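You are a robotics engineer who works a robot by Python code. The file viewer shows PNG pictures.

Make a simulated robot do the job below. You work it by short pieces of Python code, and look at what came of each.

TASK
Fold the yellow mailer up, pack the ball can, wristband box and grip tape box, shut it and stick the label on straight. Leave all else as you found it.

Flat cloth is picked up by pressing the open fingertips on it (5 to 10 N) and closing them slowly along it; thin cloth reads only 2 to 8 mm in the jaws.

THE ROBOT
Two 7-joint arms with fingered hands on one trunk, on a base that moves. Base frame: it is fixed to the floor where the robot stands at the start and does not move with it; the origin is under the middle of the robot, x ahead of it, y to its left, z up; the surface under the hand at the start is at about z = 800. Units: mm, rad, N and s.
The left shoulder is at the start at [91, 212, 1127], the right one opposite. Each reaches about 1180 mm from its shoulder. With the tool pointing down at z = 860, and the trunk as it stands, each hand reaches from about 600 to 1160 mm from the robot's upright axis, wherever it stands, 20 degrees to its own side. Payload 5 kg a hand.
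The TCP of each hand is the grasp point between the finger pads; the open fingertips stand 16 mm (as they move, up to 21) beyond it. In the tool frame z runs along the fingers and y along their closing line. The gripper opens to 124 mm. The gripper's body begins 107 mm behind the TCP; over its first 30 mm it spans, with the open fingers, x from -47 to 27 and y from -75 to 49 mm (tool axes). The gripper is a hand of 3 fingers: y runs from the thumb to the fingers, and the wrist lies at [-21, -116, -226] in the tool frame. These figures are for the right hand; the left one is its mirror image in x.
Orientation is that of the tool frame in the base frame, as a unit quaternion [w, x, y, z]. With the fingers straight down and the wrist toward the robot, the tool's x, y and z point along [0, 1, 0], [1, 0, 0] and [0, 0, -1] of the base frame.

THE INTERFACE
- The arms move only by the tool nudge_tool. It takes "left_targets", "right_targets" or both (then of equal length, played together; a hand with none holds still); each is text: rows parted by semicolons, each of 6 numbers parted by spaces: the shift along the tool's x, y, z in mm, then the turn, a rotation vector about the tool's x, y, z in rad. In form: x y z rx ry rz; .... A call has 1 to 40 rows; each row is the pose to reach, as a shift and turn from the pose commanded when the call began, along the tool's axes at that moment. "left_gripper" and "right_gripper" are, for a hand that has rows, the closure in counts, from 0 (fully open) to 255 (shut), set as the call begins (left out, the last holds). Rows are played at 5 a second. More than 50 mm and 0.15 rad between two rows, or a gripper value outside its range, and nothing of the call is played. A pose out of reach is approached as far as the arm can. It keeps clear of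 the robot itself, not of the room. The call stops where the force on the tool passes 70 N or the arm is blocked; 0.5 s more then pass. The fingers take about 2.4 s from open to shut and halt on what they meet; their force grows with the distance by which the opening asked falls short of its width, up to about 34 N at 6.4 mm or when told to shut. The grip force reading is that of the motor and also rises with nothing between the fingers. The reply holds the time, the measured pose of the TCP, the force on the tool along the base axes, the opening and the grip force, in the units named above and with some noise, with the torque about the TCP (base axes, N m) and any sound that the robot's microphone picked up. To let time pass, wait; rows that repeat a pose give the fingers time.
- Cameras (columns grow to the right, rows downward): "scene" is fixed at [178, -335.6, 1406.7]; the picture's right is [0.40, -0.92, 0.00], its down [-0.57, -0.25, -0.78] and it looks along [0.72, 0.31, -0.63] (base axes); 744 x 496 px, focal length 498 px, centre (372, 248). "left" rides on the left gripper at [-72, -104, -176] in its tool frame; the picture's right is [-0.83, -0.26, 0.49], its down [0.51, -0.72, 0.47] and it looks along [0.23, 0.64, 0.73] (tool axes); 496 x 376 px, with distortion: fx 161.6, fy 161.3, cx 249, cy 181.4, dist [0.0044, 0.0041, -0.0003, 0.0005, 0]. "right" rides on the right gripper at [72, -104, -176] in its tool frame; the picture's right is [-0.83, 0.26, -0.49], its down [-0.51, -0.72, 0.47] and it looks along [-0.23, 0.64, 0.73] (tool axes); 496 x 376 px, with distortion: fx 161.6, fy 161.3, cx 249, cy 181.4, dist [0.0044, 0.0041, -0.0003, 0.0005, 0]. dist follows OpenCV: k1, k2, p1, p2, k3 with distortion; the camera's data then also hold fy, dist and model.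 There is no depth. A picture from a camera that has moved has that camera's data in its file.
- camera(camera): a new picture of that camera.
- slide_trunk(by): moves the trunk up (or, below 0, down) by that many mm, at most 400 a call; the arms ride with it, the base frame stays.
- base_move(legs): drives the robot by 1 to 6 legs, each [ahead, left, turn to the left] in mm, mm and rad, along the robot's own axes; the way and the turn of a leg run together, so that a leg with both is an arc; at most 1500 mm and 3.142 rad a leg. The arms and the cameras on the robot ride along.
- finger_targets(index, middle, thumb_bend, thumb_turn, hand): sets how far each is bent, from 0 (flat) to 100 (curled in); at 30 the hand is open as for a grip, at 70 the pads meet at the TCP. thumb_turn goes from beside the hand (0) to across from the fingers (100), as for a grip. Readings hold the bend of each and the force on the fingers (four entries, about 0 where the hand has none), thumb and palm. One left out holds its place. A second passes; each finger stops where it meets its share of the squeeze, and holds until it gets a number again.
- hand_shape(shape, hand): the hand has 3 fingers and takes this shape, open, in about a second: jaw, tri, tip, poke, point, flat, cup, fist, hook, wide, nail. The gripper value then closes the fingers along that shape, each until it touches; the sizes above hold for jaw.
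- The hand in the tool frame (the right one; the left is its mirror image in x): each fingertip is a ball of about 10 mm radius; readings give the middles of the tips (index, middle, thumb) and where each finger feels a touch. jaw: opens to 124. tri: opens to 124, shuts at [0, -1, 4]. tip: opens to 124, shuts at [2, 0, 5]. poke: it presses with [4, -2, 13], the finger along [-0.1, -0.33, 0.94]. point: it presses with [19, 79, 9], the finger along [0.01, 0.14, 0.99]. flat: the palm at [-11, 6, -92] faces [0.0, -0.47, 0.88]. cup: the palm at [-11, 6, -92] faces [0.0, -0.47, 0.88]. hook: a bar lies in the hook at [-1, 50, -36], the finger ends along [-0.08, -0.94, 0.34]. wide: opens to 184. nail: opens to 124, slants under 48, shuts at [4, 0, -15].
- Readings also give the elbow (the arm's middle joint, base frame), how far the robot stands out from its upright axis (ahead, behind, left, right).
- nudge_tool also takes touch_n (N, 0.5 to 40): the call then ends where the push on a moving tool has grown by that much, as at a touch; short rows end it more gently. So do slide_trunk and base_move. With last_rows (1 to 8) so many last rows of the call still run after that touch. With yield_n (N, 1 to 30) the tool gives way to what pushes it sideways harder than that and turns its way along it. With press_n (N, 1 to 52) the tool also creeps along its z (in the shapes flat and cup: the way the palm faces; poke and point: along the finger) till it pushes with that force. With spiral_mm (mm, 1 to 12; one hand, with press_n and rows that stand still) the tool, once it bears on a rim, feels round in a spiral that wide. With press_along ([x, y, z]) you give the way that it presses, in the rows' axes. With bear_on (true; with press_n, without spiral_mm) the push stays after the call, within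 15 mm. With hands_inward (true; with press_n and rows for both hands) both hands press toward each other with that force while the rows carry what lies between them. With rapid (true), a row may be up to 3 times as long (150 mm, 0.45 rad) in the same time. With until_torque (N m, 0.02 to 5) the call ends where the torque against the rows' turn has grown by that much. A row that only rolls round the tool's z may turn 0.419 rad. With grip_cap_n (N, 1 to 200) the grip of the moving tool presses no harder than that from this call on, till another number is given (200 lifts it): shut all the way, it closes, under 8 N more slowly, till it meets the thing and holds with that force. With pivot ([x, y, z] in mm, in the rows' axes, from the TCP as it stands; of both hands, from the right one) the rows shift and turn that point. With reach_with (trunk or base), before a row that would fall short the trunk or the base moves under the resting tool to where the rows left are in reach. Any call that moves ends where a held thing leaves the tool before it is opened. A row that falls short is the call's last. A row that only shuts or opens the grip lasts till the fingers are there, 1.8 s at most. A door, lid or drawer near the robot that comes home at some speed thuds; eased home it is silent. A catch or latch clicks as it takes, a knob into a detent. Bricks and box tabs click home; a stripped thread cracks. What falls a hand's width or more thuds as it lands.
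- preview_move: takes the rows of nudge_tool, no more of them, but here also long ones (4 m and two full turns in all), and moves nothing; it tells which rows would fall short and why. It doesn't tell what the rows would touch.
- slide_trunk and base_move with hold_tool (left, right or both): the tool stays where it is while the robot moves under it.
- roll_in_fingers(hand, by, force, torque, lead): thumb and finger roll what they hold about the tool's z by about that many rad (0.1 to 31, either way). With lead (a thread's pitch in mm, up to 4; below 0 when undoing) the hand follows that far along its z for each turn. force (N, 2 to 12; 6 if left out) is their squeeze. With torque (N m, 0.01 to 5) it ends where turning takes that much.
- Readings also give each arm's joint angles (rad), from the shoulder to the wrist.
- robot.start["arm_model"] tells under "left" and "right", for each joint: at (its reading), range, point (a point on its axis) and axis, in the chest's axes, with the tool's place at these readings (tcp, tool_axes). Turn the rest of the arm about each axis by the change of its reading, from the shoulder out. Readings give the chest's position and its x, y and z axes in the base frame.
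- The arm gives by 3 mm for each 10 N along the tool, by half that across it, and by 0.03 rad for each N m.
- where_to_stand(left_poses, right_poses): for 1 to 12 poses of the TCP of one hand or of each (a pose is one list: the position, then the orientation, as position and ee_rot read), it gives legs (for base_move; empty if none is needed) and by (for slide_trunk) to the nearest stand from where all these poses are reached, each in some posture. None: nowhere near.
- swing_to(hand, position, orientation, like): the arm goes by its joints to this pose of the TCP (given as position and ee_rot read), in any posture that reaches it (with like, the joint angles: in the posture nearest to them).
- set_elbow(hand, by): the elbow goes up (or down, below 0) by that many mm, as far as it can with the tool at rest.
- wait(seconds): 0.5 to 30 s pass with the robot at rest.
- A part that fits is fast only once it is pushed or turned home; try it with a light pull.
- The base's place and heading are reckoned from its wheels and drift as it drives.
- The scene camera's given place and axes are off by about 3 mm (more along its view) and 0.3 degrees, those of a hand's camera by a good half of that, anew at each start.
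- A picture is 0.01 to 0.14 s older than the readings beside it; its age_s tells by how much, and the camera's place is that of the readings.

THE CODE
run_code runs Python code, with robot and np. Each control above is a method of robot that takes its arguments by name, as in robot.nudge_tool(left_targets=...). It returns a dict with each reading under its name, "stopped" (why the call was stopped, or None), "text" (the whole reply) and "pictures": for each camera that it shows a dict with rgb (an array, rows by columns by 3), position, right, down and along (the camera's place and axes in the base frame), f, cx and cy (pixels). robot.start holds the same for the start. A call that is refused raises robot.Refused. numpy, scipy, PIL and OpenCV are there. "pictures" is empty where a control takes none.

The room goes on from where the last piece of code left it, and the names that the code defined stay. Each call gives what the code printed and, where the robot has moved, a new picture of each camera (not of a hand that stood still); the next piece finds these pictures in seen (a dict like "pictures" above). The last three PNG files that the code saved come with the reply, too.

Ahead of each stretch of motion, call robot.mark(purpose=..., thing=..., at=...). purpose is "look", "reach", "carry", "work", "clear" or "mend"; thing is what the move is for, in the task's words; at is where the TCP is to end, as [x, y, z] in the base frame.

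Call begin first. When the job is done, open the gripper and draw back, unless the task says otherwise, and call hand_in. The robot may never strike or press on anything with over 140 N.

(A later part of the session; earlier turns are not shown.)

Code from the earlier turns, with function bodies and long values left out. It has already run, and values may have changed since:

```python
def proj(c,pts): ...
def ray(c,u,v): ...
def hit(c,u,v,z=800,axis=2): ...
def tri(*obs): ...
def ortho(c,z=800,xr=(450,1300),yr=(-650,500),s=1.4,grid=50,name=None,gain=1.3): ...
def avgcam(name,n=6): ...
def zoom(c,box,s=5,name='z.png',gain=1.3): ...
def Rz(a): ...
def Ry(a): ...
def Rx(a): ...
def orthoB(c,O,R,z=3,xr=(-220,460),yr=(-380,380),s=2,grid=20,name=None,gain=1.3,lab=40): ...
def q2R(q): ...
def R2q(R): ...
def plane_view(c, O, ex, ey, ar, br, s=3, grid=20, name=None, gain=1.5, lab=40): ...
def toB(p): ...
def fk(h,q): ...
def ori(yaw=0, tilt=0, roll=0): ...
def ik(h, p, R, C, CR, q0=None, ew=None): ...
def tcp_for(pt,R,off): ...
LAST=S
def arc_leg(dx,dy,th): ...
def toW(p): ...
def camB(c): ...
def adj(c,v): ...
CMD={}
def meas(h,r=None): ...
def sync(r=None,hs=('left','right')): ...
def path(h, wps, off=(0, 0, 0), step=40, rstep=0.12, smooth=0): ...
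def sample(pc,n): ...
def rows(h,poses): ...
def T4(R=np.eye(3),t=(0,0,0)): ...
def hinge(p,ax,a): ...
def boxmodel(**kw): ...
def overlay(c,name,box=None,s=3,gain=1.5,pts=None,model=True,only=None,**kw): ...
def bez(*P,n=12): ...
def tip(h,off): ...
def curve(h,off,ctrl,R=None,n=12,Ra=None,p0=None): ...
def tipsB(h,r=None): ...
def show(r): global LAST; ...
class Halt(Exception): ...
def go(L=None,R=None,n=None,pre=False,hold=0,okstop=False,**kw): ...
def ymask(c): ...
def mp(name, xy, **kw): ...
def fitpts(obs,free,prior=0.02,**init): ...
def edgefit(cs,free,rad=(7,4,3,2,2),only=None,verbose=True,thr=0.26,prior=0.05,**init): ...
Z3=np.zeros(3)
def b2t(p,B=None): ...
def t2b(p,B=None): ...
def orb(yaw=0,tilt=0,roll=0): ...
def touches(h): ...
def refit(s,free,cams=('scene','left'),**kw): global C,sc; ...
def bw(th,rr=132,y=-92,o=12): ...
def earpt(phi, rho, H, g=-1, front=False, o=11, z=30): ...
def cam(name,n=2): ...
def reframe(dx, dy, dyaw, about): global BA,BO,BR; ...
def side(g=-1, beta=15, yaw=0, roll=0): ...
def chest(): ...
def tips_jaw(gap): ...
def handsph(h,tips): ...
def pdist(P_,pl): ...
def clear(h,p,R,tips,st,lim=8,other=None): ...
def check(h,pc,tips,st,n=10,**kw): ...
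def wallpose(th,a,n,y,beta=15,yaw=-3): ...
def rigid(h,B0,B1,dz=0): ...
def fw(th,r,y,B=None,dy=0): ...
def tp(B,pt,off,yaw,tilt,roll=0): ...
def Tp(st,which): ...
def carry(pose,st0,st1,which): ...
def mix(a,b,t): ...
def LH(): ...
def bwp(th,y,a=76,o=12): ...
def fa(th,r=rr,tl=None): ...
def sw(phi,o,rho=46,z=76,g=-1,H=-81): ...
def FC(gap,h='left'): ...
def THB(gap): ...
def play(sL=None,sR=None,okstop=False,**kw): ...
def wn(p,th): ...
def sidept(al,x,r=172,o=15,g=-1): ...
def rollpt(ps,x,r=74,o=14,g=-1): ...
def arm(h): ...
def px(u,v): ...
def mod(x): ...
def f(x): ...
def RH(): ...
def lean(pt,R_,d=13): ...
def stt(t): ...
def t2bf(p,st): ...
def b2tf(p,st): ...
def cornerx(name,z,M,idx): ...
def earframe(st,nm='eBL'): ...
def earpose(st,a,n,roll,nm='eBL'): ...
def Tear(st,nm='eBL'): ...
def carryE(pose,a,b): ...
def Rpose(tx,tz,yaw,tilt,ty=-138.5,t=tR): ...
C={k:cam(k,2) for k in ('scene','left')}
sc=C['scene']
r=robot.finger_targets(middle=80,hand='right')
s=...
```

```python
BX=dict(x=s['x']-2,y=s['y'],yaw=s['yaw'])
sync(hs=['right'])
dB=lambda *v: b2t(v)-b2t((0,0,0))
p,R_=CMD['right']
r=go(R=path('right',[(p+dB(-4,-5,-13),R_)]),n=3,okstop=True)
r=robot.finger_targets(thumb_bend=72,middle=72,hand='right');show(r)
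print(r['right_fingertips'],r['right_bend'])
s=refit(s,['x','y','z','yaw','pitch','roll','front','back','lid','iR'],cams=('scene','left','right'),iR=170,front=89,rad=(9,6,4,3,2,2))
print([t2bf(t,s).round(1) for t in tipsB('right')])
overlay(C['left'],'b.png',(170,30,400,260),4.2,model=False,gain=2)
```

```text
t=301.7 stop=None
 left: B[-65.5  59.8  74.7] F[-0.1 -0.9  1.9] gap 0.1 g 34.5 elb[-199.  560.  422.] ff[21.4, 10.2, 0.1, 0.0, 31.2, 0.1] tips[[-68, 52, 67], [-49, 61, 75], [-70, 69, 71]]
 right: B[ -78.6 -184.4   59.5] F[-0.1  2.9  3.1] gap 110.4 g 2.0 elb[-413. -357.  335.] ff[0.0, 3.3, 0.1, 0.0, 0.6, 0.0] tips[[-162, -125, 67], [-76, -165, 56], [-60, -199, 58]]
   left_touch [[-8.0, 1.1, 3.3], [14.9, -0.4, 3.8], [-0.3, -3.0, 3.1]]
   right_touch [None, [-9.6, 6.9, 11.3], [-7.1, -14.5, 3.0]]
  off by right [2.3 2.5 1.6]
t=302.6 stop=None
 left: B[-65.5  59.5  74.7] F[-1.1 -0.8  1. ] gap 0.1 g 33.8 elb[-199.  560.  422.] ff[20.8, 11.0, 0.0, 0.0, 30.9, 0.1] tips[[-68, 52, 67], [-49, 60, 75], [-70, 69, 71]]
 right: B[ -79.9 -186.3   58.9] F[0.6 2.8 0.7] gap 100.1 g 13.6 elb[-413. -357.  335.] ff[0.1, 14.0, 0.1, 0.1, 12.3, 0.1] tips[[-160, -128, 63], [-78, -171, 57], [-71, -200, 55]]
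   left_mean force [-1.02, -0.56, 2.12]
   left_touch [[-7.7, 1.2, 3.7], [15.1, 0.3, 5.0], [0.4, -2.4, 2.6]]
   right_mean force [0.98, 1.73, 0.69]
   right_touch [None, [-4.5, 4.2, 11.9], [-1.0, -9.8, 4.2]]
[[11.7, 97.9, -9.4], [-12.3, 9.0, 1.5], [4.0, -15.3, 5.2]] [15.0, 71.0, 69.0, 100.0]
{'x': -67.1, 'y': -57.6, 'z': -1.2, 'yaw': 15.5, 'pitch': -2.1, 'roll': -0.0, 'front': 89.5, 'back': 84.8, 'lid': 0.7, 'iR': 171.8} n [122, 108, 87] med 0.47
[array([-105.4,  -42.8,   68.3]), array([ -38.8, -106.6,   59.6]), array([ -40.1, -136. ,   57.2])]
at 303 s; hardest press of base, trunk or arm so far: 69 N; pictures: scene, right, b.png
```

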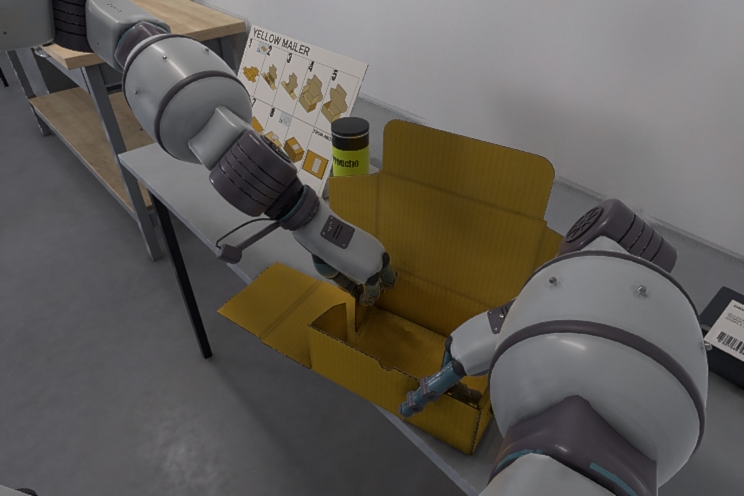

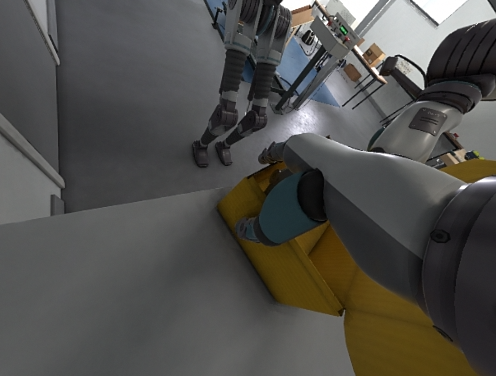

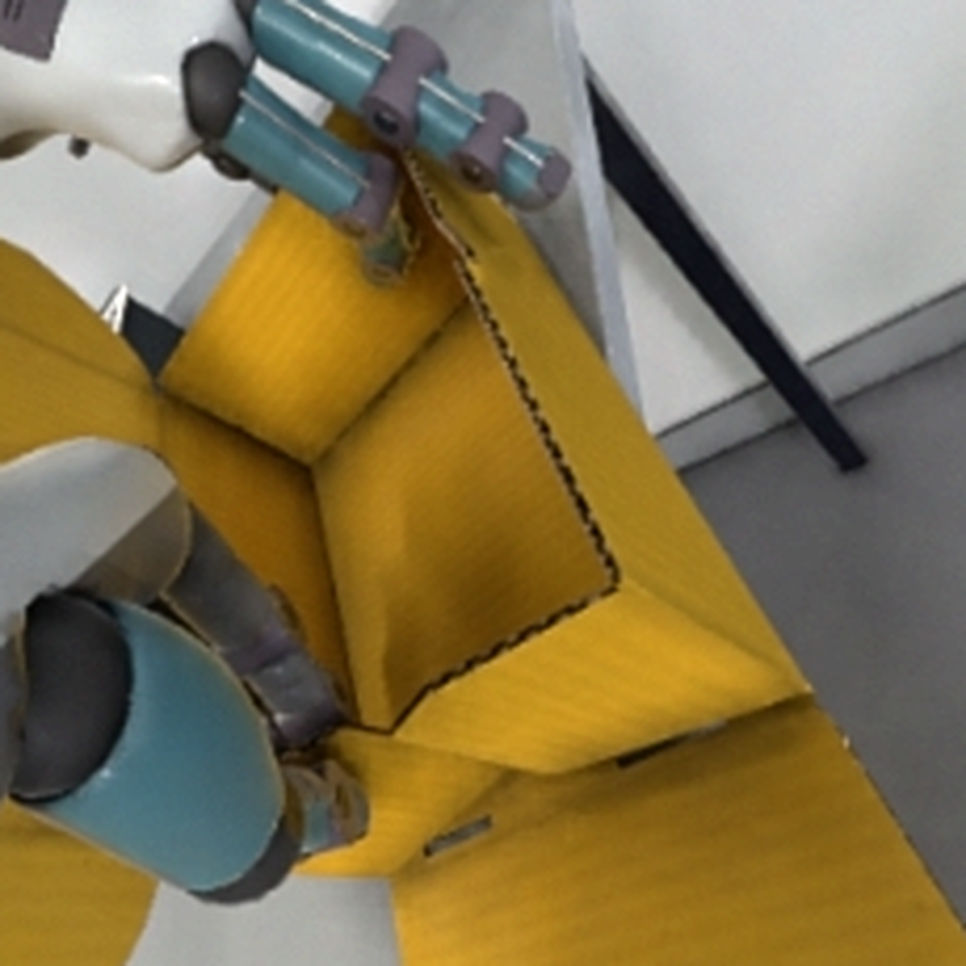

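```python
C={k:cam(k,6) for k in ('scene','left','right')};sc=C['scene']
st={**s,'iR':180,'sR':90}
overlay(C['left'],'b.png',(200,60,300,160),10,only=['iR','slotR1','slotR-1','base'],gain=2.2,**st)
zoom(C['left'],(200,60,300,160),10,'a.png',2.2)
zoom(C['right'],(210,165,360,325),6.5,'c.png',2.4)
print(LAST['text'][-600:])
```

```text
0.1, 14.0, 0.1, 0.1, 12.3, 0.1]
right_fingertips: [[11.7, 97.9, -9.4], [-12.3, 9.0, 1.5], [4.0, -15.3, 5.2]]
right_touch: [-, [-4.5, 4.2, 11.9], [-1.0, -9.8, 4.2]]
right_joint angles: [1.44, 0.972, -1.134, 1.393, -1.328, 1.761, 1.133]
right_elbow: [195.7, -338.2, 1135.2]
trunk travel left (down, up): [-467.0, 96.0]
robot x, y, heading: [148.0, 329.6, -0.433]
stands out: [806.0, 260.0, 412.0, 675.0]
chest position: [191.2, 311.4, 1284.2]
chest axes: [[0.8292, -0.3861, -0.4041], [0.4221, 0.9066, -0.0001], [0.3664, -0.1705, 0.9147]]
hardest press of base, trunk or arm so far: 69 N
stops so far: 3
at 303 s; hardest press of base, trunk or arm so far: 69 N; pictures: b.png, a.png, c.png
```

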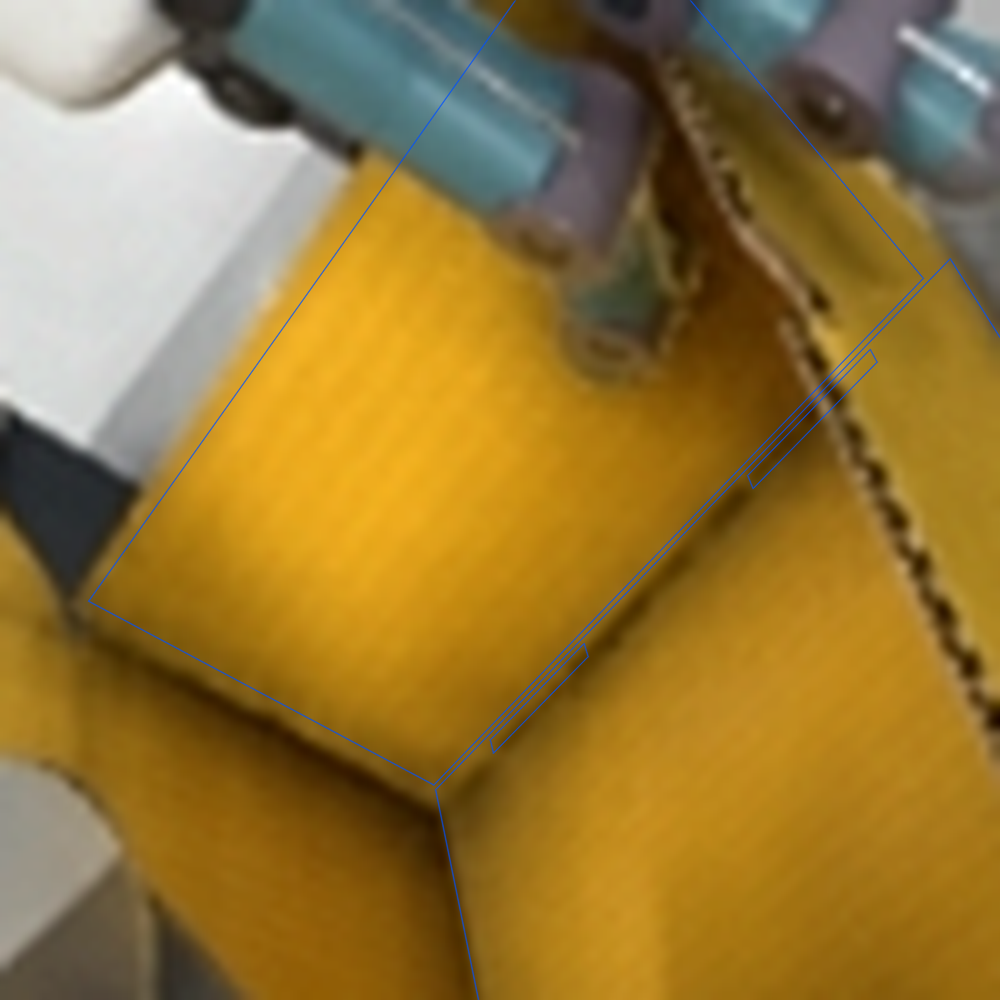

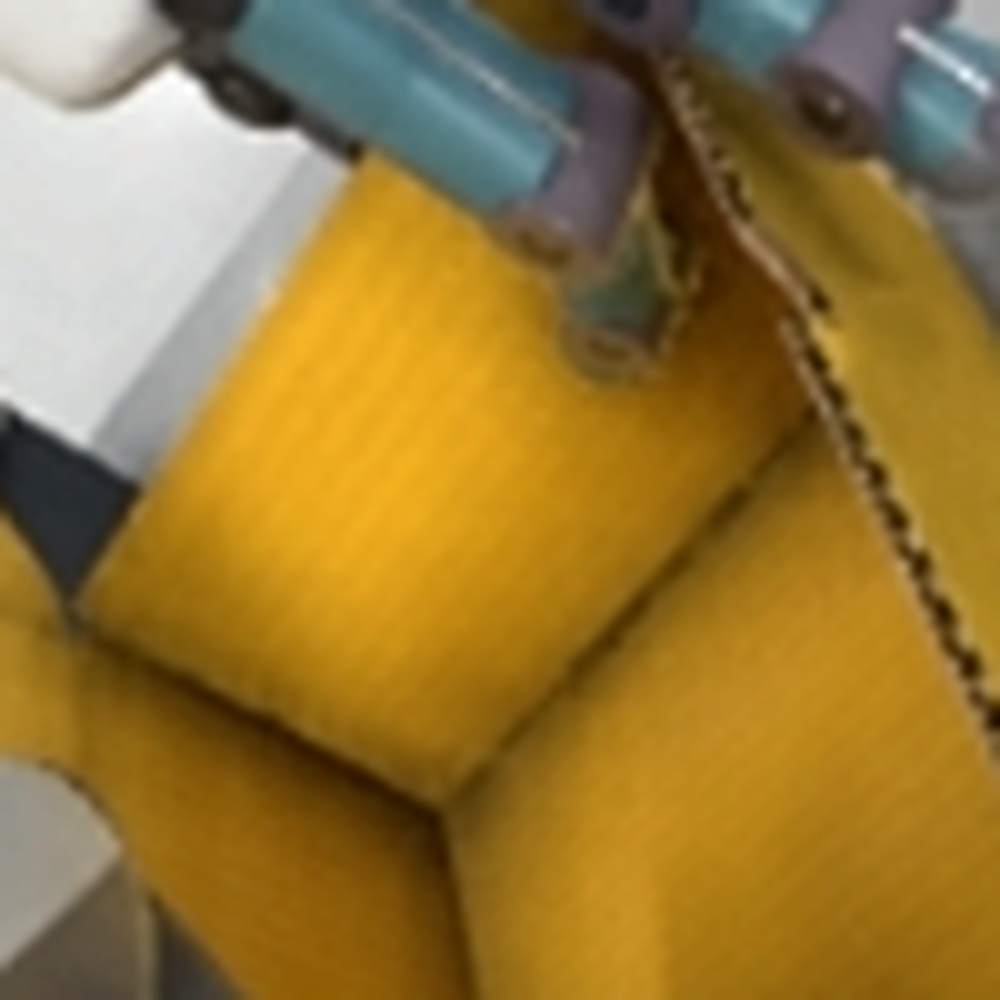

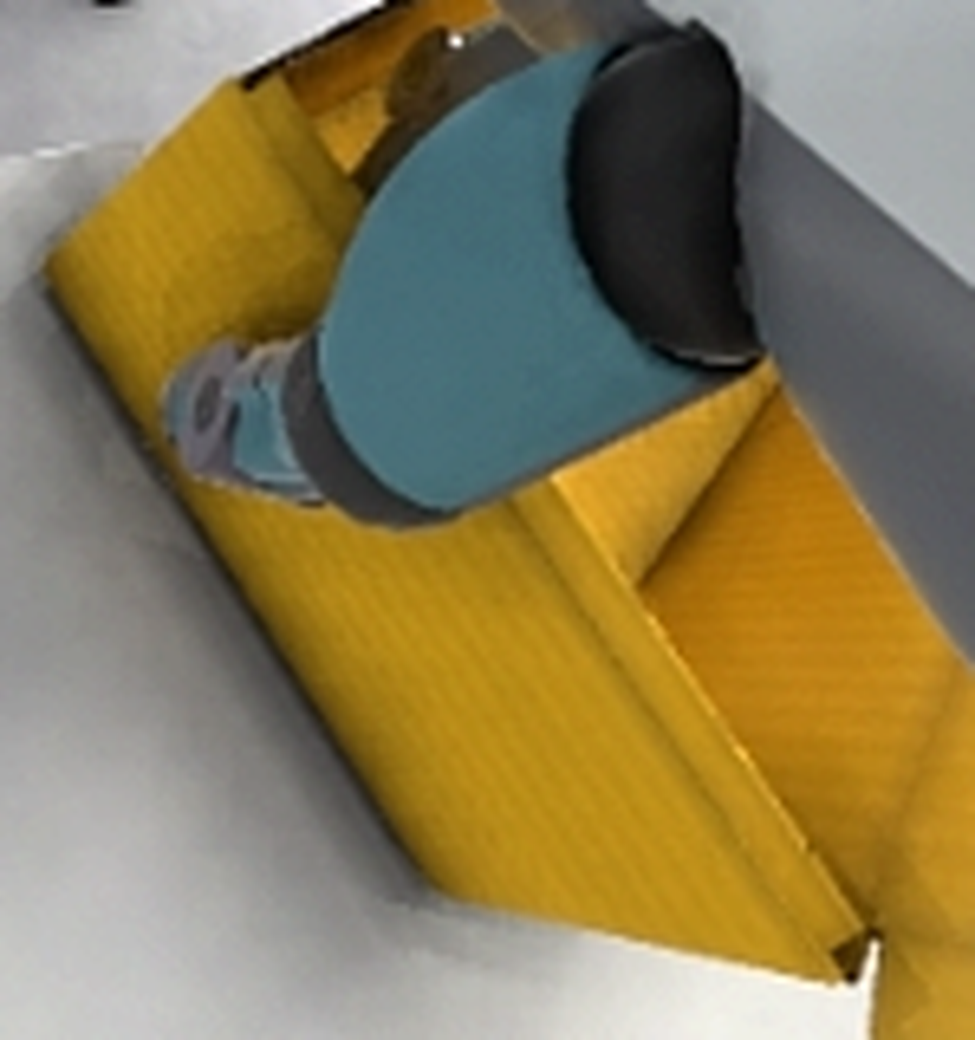

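```python
r=robot.finger_targets(thumb_bend=82,middle=76,hand='right');show(r)
print(r['right_fingertips'],r['right_bend'])
s=refit(s,['x','y','z','yaw','pitch','roll','front','back','lid','iR'],cams=('scene','left','right'),iR=175,front=89)
print([t2bf(t,s).round(1) for t in tipsB('right')])
zoom(C['left'],(200,60,300,160),10,'a.png',2.2)
zoom(C['right'],(210,165,360,325),6.5,'c.png',2.4)
```

```text
t=303.9 stop=None
 left: B[-65.4  62.1  74.3] F[1.7 2.6 3.4] gap 0.1 g 33.8 elb[-198.  562.  422.] ff[23.0, 8.6, 0.0, 0.0, 33.4, 0.0] tips[[-70, 53, 66], [-48, 63, 75], [-70, 71, 71]]
 right: B[ -79.  -187.2   58.3] F[-1.1 -2.4 -0.2] gap 91.4 g 16.7 elb[-412. -360.  337.] ff[1.1, 14.6, 0.1, 0.0, 16.4, 0.1] tips[[-158, -129, 64], [-73, -171, 57], [-75, -198, 56]]
   left_mean force [0.2, 0.31, 2.65]
   left_touch [[-10.1, 0.0, 4.0], [15.4, -1.0, 3.9], [-1.0, -2.6, 2.9]]
   right_mean force [-0.88, 0.08, -0.01]
   right_touch [[5.3, 70.1, -45.1], [-11.0, 1.9, 6.9], [1.3, -1.6, 3.1]]
[[11.5, 97.4, -10.6], [-15.6, 6.9, 0.9], [4.6, -10.0, 2.9]] [16.0, 72.0, 72.0, 100.0]
{'x': -70.2, 'y': -56.6, 'z': -0.2, 'yaw': 14.4, 'pitch': -1.4, 'roll': -0.0, 'front': 90.5, 'back': 85.2, 'lid': 1.0, 'iR': 181.1} n [124, 114, 79] med 0.48
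[array([-101.8,  -48.1,   66.6]), array([ -30.2, -110.2,   58. ]), array([ -38.1, -135.4,   57.1])]
at 304 s; hardest press of base, trunk or arm so far: 69 N; pictures: scene, right, a.png, c.png
```

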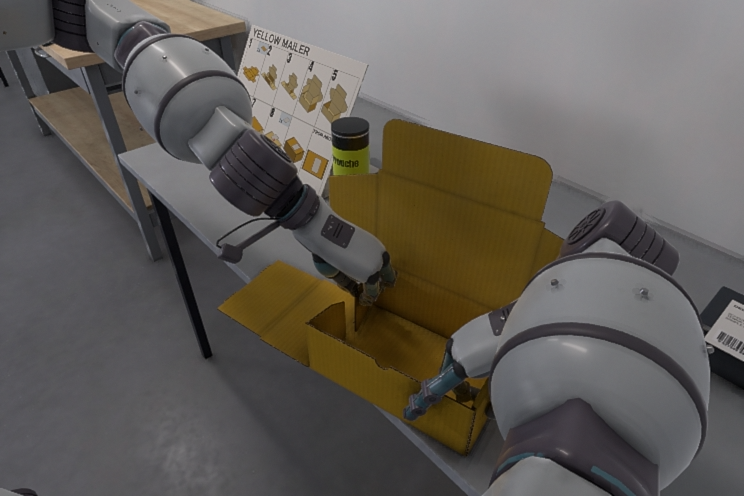

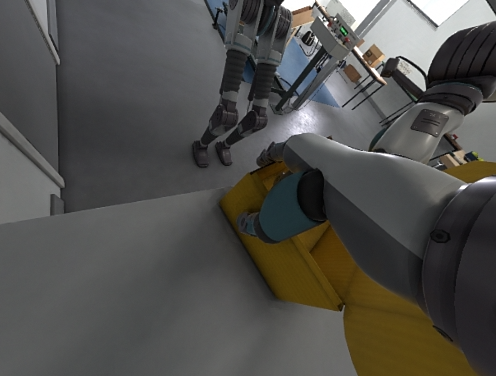

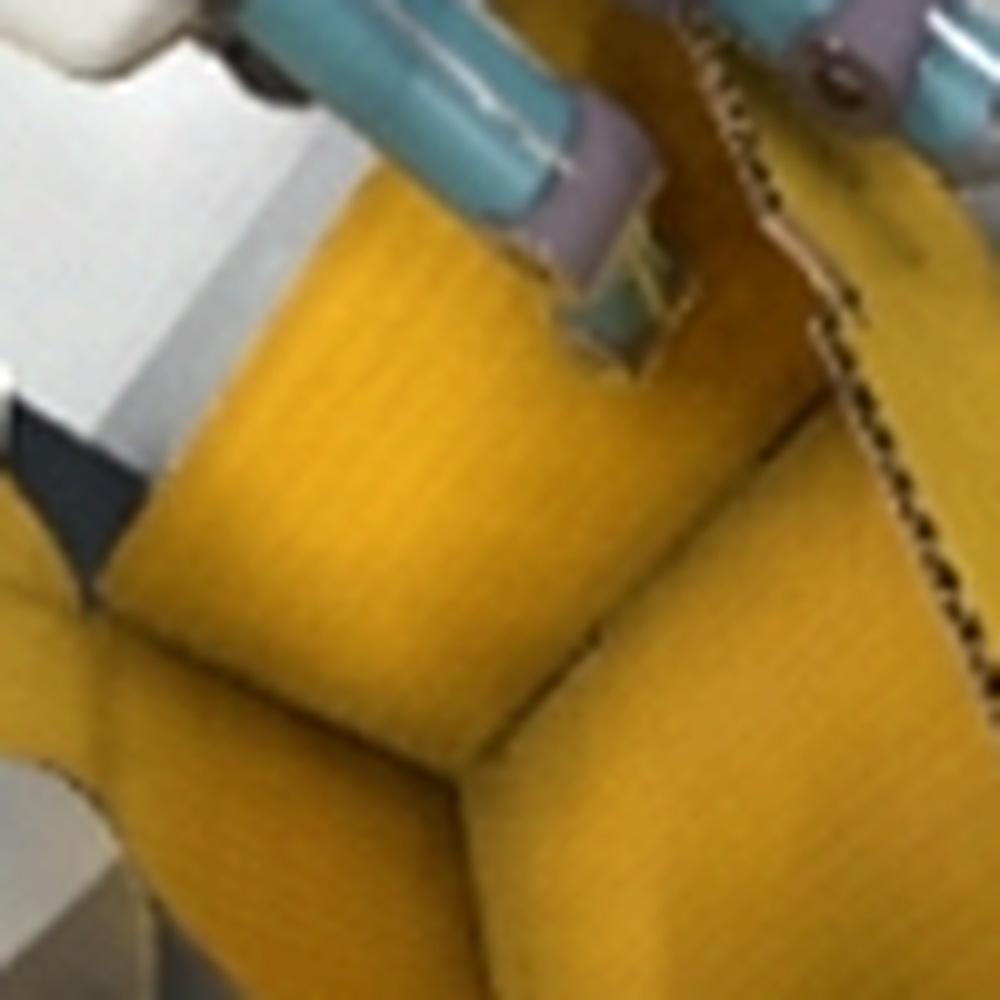

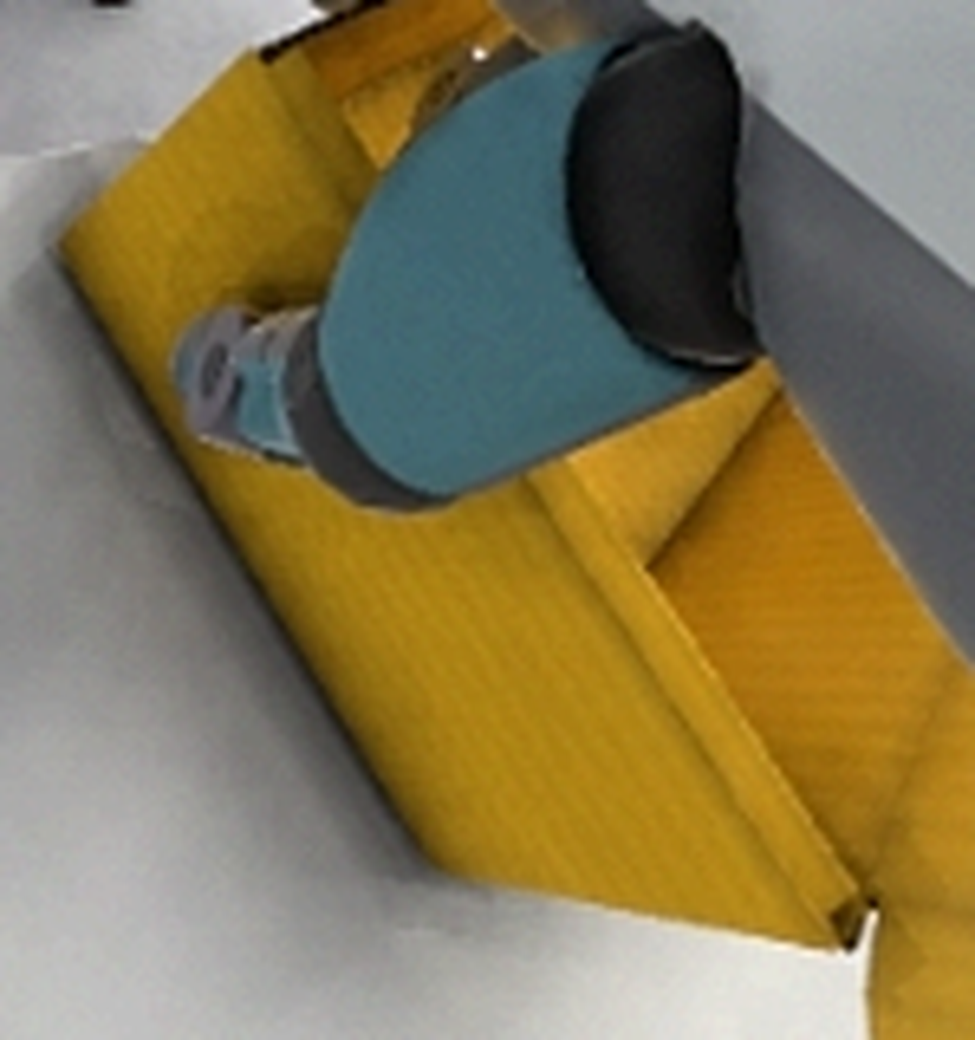

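```python
sync()
sf=edgefit([C[k] for k in C],['x','y','yaw','front','back','lid'],prior=0.12,**{**s,'z':0,'pitch':0,'roll':0})
BX=dict(x=sf['x'],y=sf['y'],yaw=sf['yaw'])
print([t2b(t).round(1) for t in tipsB('right')])
st={**sf,'iR':180,'sR':90,'back':88,'lid':-1,'eBL':105}
t0=tips_jaw(0)
for yaw,tilt,roll,x in [(-90,45,8,30),(-90,55,8,30),(-75,50,8,32),(-90,35,8,35),(-70,60,0,35),(-60,50,0,40)]:
    R_=orb(yaw,tilt,roll);p=b2t((x,-122,117))-R_@t0[2]
    print(yaw,tilt,roll,x,clear('left',p,R_,t0,st,lim=25,other=RH()),t2b(p+R_@np.array([21,-116,-226])).round())
```

```text
{'x': -70.9, 'y': -56.8, 'yaw': 14.4, 'front': 90.0, 'back': 85.9, 'lid': 1.5} n [81, 103, 123] med 0.53
[array([-102.6,  -48.1,   63.9]), array([ -30.9, -110.2,   57. ]), array([ -38.7, -135.3,   55.9])]
-90 45 8 30 ['lid:wrist 8', 'dL:wrist 8', 'eBR:thT 10', 'sR:thT 3', 'iR:thT 3', 'otherhand:idx -22'] [ 19. 115. 204.]
-90 55 8 30 ['front:cam 17', 'lid:wrist 6', 'eFL:wrist 18', 'eBL:wrist 5', 'dL:wrist 6', 'eBR:thT 10', 'sR:thT 3', 'iR:thT 3', 'otherhand:idxK -13'] [ 19. 127. 162.]
-75 50 8 32 ['eBR:thT 10', 'sR:thT 3', 'iR:thT 3', 'dR:midT 25', 'otherhand:idx -22'] [-42. 111. 183.]
-90 35 8 35 ['lid:wrist 5', 'tuck:wrist 8', 'dL:wrist 8', 'eBR:thT 10', 'sR:thT 3', 'iR:thT 3', 'dR:midT 25', 'otherhand:idx -24'] [ 24.  97. 244.]
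-70 60 0 35 ['front:wrist 0', 'lid:mid 20', 'eFL:wrist -19', 'eBL:wrist 6', 'eBR:thT 10', 'sR:thT 3', 'iR:thT 3', 'dR:mid 20', 'otherhand:idxK -9'] [-31. 121. 140.]
-60 50 0 40 ['front:wrist 21', 'lid:mid 13', 'eBR:thT 9', 'sR:thT 3', 'iR:thT 3', 'dR:mid 12', 'otherhand:idx -13'] [-64.  99. 183.]
at 304 s; hardest press of base, trunk or arm so far: 69 N; pictures: none, as the robot has not moved
```

```python
p,R_,t_=RH();nm,P_,rr=handsph('right',t_)
print([(n,t2b(p+R_@q).round().astype(int).tolist(),int(r_)) for n,q,r_ in zip(nm,P_,rr)])
QR=P_@R_.T+p;rR=rr
Mst={n:pl for n,pl in boxmodel(**st).items() if not n.startswith('slot') and n not in('sR','iR','eBR','eFR','base')}
def marg(p,R,tips,skip=()):
    nm,P_,rr=handsph('left',tips);P_=P_@R.T+p
    d={n:(pdist(P_,pl)-1-rr).min() for n,pl in Mst.items()}
    d['R']=(np.linalg.norm(P_[:,None]-QR[None],axis=2)-rR[None]).min(1).__sub__(rr).min()
    k=min(d,key=d.get);return d[k],k
res=[]
for gap in (0,60,124):
  tt=tips_jaw(gap);tt[:,0]*=-1
  for which in (0,1,2):
    for yaw in range(-120,31,15):
      for tilt in range(-20,71,10):
        for roll in range(-40,41,10):
          R_=orb(yaw,tilt,roll);z=(tt@R_.T)[:,2]
          for x in (35,50,62):
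            p=b2t((x,-122,117))-R_@tt[which]
            T_=np.array([t2b(p+R_@t) for t in tt])
            if any(j!=which and abs(T_[j,1]+122)<18 and T_[j,2]<116 for j in range(3)): continue
            if T_[:,2].min()<70: continue
            res.append((gap,which,yaw,tilt,roll,x,p,R_,tt))
print(len(res))
import random;random.seed(0);random.shuffle(res)
import time;t00=time.time();out=[]
for a in res:
    if time.time()-t00>25: break
    m=marg(a[6],a[7],a[8]);out.append((round(m[0],1),m[1],a[:6]))
out.sort(reverse=True);print(len(out));print(*out[:25],sep='\n')
```

```text
[('idxM', [-81, -90, 143], 15), ('idx', [-91, -73, 126], 12), ('idxK', [-100, -57, 110], 16), ('idx', [-103, -50, 89], 14), ('idxT', [-103, -48, 64], 10), ('midM', [-54, -72, 143], 15), ('mid', [-54, -74, 115], 12), ('midK', [-53, -75, 87], 16), ('mid', [-43, -90, 71], 14), ('midT', [-31, -110, 57], 10), ('th', [-32, -146, 165], 22), ('th', [-30, -150, 137], 23), ('th', [-28, -153, 114], 17), ('th', [-28, -152, 85], 16), ('thT', [-39, -135, 56], 10), ('palm', [-32, -95, 166], 21), ('palm', [-54, -109, 166], 21), ('palm', [-7, -128, 197], 21), ('palm', [-29, -142, 197], 21), ('ring', [11, -166, 228], 38), ('wrist', [34, -201, 290], 62), ('cam', [-50, -243, 239], 20), ('cam', [-28, -218, 243], 12)]
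13956
4227
(np.float64(15.6), 'R', (60, 0, -75, 30, 0, 35))
(np.float64(14.6), 'lid', (60, 1, -60, 30, -20, 50))
(np.float64(14.5), 'R', (124, 1, -45, 0, -20, 50))
(np.float64(10.7), 'lid', (124, 1, -15, -20, -40, 35))
(np.float64(10.7), 'lid', (124, 1, -60, 0, -10, 62))
(np.float64(10.5), 'lid', (60, 1, -60, 20, -10, 62))
(np.float64(9.9), 'lid', (0, 2, -60, 50, -20, 35))
(np.float64(9.6), 'front', (124, 1, -45, 20, -20, 50))
(np.float64(9.6), 'R', (0, 0, -75, 40, 0, 35))
(np.float64(9.0), 'lid', (124, 0, -60, 0, 0, 50))
(np.float64(9.0), 'lid', (60, 0, -60, 30, 0, 50))
(np.float64(8.9), 'front', (124, 1, -45, 10, -30, 50))
(np.float64(8.8), 'R', (60, 1, -60, 30, -10, 50))
(np.float64(8.6), 'lid', (60, 1, -60, 40, -20, 62))
(np.float64(8.5), 'R', (0, 2, -60, 50, -10, 35))
(np.float64(8.4), 'dL', (60, 1, -60, 40, -30, 35))
(np.float64(8.3), 'dR', (0, 2, -45, 50, -20, 50))
(np.float64(8.1), 'lid', (60, 0, -75, 30, 10, 50))
(np.float64(8.1), 'lid', (60, 0, -90, 30, 20, 50))
(np.float64(8.1), 'R', (60, 1, -45, 30, -20, 50))
(np.float64(8.0), 'R', (60, 0, -105, 40, 30, 35))
(np.float64(8.0), 'R', (0, 2, -45, 40, -20, 35))
(np.float64(7.9), 'lid', (124, 0, -75, 10, 10, 50))
(np.float64(7.9), 'R', (124, 0, -30, -20, -10, 35))
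(np.float64(7.8), 'R', (60, 1, -75, 30, -10, 35))
at 304 s; hardest press of base, trunk or arm so far: 69 N; pictures: none, as the robot has not moved
```

```python
tt=tips_jaw(66);tt[:,0]*=-1
best=[]
for yaw in (-70,-62,-55):
  for tilt in (20,28,35):
    for roll in (-20,-12,-5):
      for x in (36,42,48):
        R_=orb(yaw,tilt,roll);p=b2t((x,-122,114))-R_@tt[1]
        best.append((round(marg(p,R_,tt)[0],1),yaw,tilt,roll,x))
best.sort(reverse=True);print(best[:6])
_,yaw,tilt,roll,x=best[0]
Rp=orb(yaw,tilt,roll);pp=b2t((x,-121.5,123))-Rp@tt[1]
print([t2b(pp+Rp@t).round() for t in tt])
p0,Ra=CMD['left']
w=[(p0-Ra[:,2]*8,Ra),(p0-Ra[:,2]*45,Ra)]
w+=curve('left',Z3,[p0-Ra[:,2]*75,pp+dB(-15,60,35),pp+dB(0,8,14),pp],Rp,n=12,p0=w[1][0],Ra=Ra)
pc=path('left',w,step=35,rstep=0.12)
check('left',pc,tt*[-1,1,1],st,n=18,lim=6,other=RH());print(pc[1][-1]);go(L=pc,pre=True)
```

```text
[(np.float64(18.0), -55, 35, -20, 48), (np.float64(18.0), -55, 28, -20, 48), (np.float64(17.8), -70, 35, -12, 48), (np.float64(17.4), -62, 35, -20, 48), (np.float64(16.0), -62, 35, -12, 48), (np.float64(15.6), -70, 35, -12, 42)]
[array([  26., -131.,  130.]), array([  48., -122.,  123.]), array([ -7., -69.,  80.])]
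  13 [  8. -42. 131.] ['otherhand:idx 6']
  14 [  9. -55. 128.] ['otherhand:idx 5']
  15 [ 10. -69. 124.] ['otherhand:idxK 2']
  16 [ 12. -82. 119.] ['otherhand:idxK -2']
  17 [ 13. -92. 110.] ['otherhand:idxK -0']
8.992123325756767
9 every row is in reach
at 304 s; hardest press of base, trunk or arm so far: 69 N; pictures: scene
```

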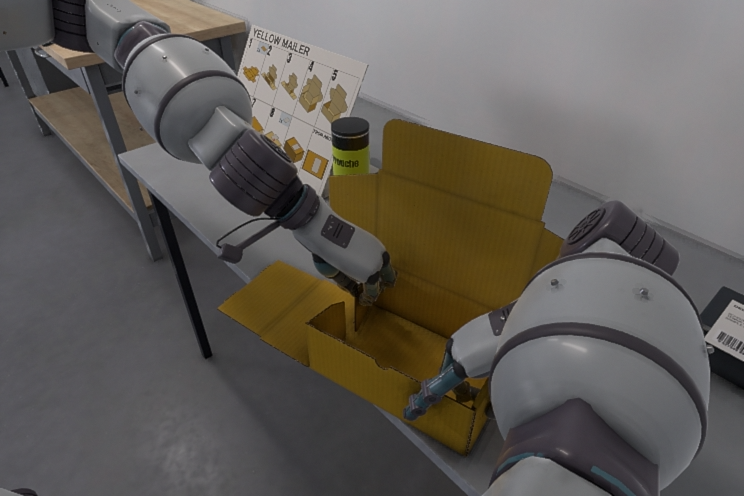

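```python
robot.mark(purpose='reach',thing='top of the right double wall',at=toW(pp).tolist())
r=play([(p0,Ra)]+sample(pc,10),None,left_gripper=163,okstop=True)
print(r['left_fingertips'])
s=refit(s,['x','y','z','yaw','pitch','roll','front','back','lid'],cams=('scene','left','right'),iR=180,front=89,back=84)
print([t2bf(t,s).round(1) for t in tipsB('left')],[t2bf(t,s).round(1) for t in tipsB('right')])
overlay(C['left'],'b.png',(130,40,400,300),3.6,gain=2,**s)
```

```text
t=309.0 stop=stopped in row 11 (left hand): the force on the tool passed its limit at 80 N (the readings are from after the stop); the commanded pose is now the measured one
 left: B[ -41.2 -131.2  130.1] F[ 0.3 -0.5  0.7] gap 65.0 g 0.0 elb[-227.  502.  274.] ff[0.1, 0.0, 0.0, 0.0, 0.0, 0.0] tips[[-17, -167, 149], [1, -151, 144], [-66, -112, 110]]
 right: B[ -76.9 -197.7   54.7] F[2.2 0.2 5. ] gap 80.3 g 15.3 elb[-417. -360.  332.] ff[0.1, 15.9, 0.0, 0.0, 15.6, 0.0] tips[[-156, -136, 62], [-63, -188, 62], [-87, -204, 56]]
   right_touch [None, [-9.2, -5.9, -2.0], [3.5, 5.0, -1.3]]
   the right wrist leant on something, up to 4 N 
   stopped in row 11 (left hand) the force on the tool passed its limit at 80 N (the readings are from after the stop); the commanded pose is now the measured one
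  off by left [-6.2 11.7 19.6]
[[-8.2, 45.9, 5.3], [15.6, 45.8, 3.8], [-1.5, -37.0, 3.6]]
{'x': -73.2, 'y': -55.6, 'z': 12.9, 'yaw': 16.1, 'pitch': 3.6, 'roll': 3.5, 'front': 85.1, 'back': 96.3, 'lid': -22.6} n [20, 36, 26] med 0.66
[array([  14.7, -113.7,  144.8]), array([  36.2, -104.3,  140.5]), array([-14.4, -50.1,  99.8])] [array([-104.4,  -52.1,   45.5]), array([ -30.3, -127. ,   55. ]), array([ -56.9, -135.7,   48.4])]
at 309 s; hardest force stop 80 N; hardest press of base, trunk or arm so far: 69 N; pictures: scene, right, left, b.png
```

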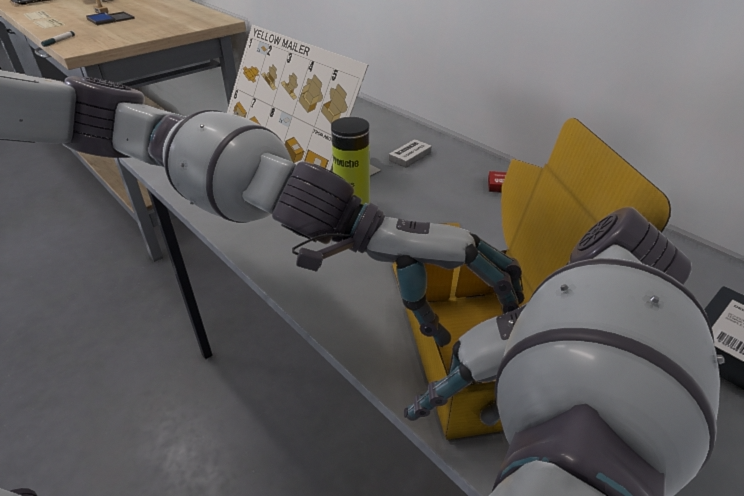

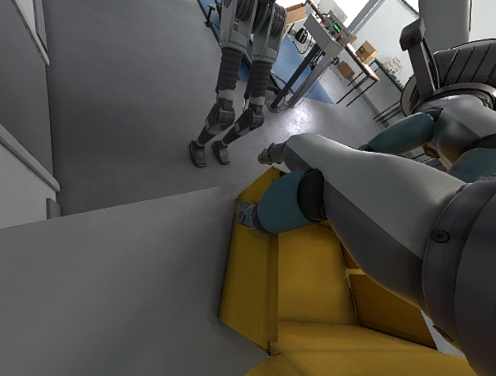

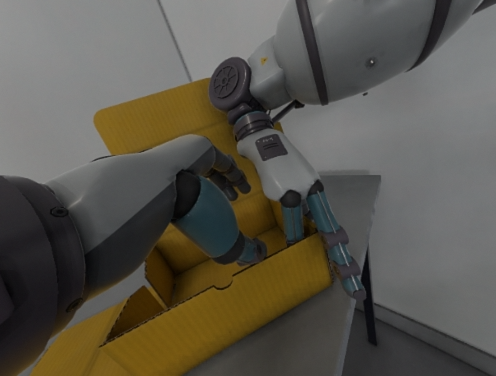

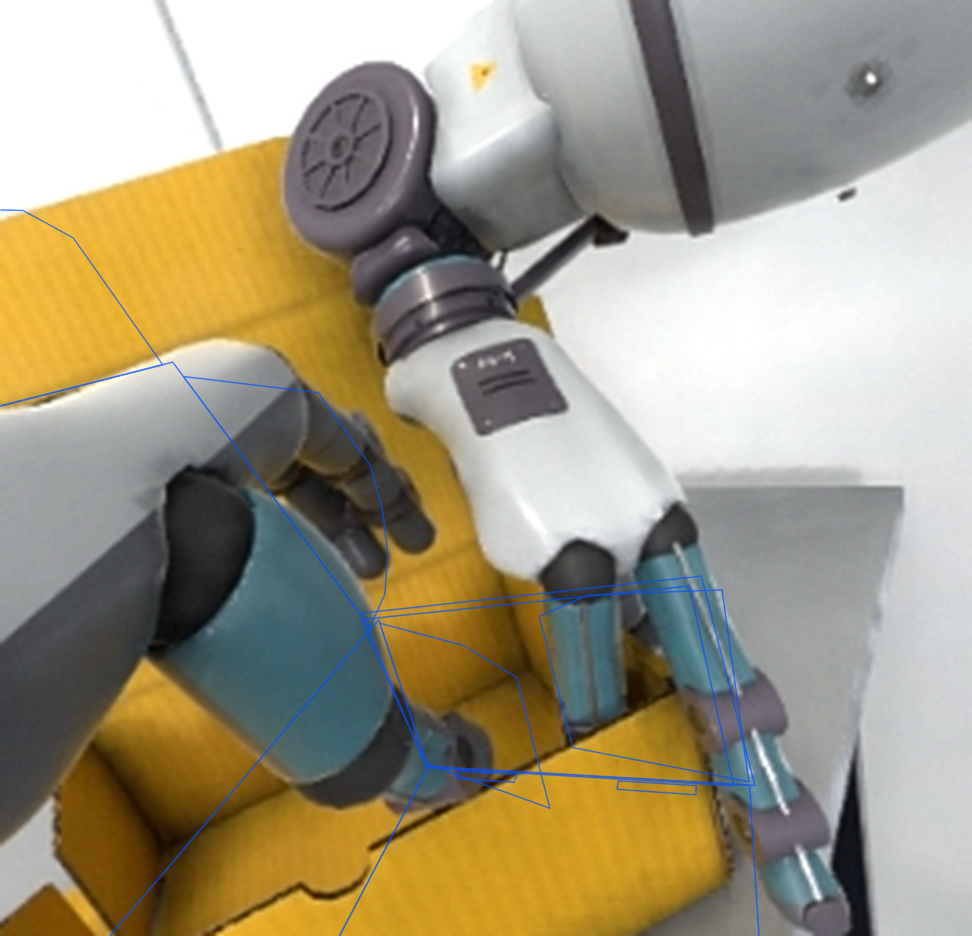

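```python
print(LAST['text'][:1500])
C={k:cam(k,4) for k in ('scene','left','right')};sc=C['scene']
p3=hit(sc,445,438,1);print(p3,hit(sc,503,431,1))
R_c=C['right'];pa=hit(R_c,219,318,1);pb=hit(R_c,234,196,1);print(pa,pb)
zoom(sc,(370,100,744,480),3,'a.png',1.5)
zoom(C['right'],(190,140,480,376),3.8,'c.png',2.0)
zoom(C['left'],(0,60,420,376),2.6,'b.png',2.0)
```

```text
clock: 309.0
left_position: [627.4, -283.4, 930.1]
left_ee_rot: [0.263, 0.947, 0.155, -0.097]
left_force: [0.1, -0.6, 0.7]
left_ft_torque: [0.07, 0.03, -0.06]
left_finger_gap: 65.0
left_gripper_force: 0.0
left_shape: wide
left_bend: [47.0, 47.0, 50.0, 99.0]
left_finger forces: [0.1, 0.0, 0.0, 0.0, 0.0, 0.0]
left_fingertips: [[-8.2, 45.9, 5.3], [15.6, 45.8, 3.8], [-1.5, -37.0, 3.6]]
left_joint angles: [1.541, 0.209, -1.487, 1.628, 0.405, -0.567, 1.103]
left_elbow: [715.5, 370.4, 1073.9]
right_position: [567.7, -329.6, 854.7]
right_ee_rot: [0.003, -0.18, 0.984, -0.016]
right_force: [2.1, -0.7, 5.0]
right_ft_torque: [-0.06, -0.12, 0.11]
right_finger_gap: 80.3
right_gripper_force: 15.3
right_shape: fingers
right_bend: [14.0, 75.0, 81.0, 96.0]
right_finger forces: [0.1, 15.9, 0.0, 0.0, 15.6, 0.0]
right_fingertips: [[12.8, 98.8, -10.1], [-16.3, -2.9, -7.1], [11.4, 3.0, -1.8]]
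right_touch: [-, [-9.2, -5.9, -2.0], [3.5, 5.0, -1.3]]
right_joint angles: [1.436, 0.974, -1.127, 1.358, -1.309, 1.761, 1.131]
right_elbow: [191.5, -339.6, 1131.8]
left joints allow a turn about the tool's z of: [5.585, -2.793]
the right wrist leant on something, up to 4 N
trunk travel left (down, up): [-468.0, 95.0]
robot x, y, heading: [148.1, 329.1, -0.433]
stands out: [810.0, 260.0, 344.0, 677.0]
chest position: [191.6, 308.4, 1283.7]
chest axes: [[0.8285, -0.3859, -0.4057], [0.4229, 0.9062, 0.0015], [0.3671, -0.1728, 0.914]]
hardest press of base, trunk or arm so far: 69 N
stops so far: 4, the hardest at 
[-117.91938524 -164.60113154    1.        ] [ -52.94797792 -210.02695123    1.        ]
[  18.84890373 -255.11768465    1.        ] [-121.04510592 -174.52281155    1.        ]
at 309 s; hardest press of base, trunk or arm so far: 69 N; pictures: a.png, c.png, b.png
```

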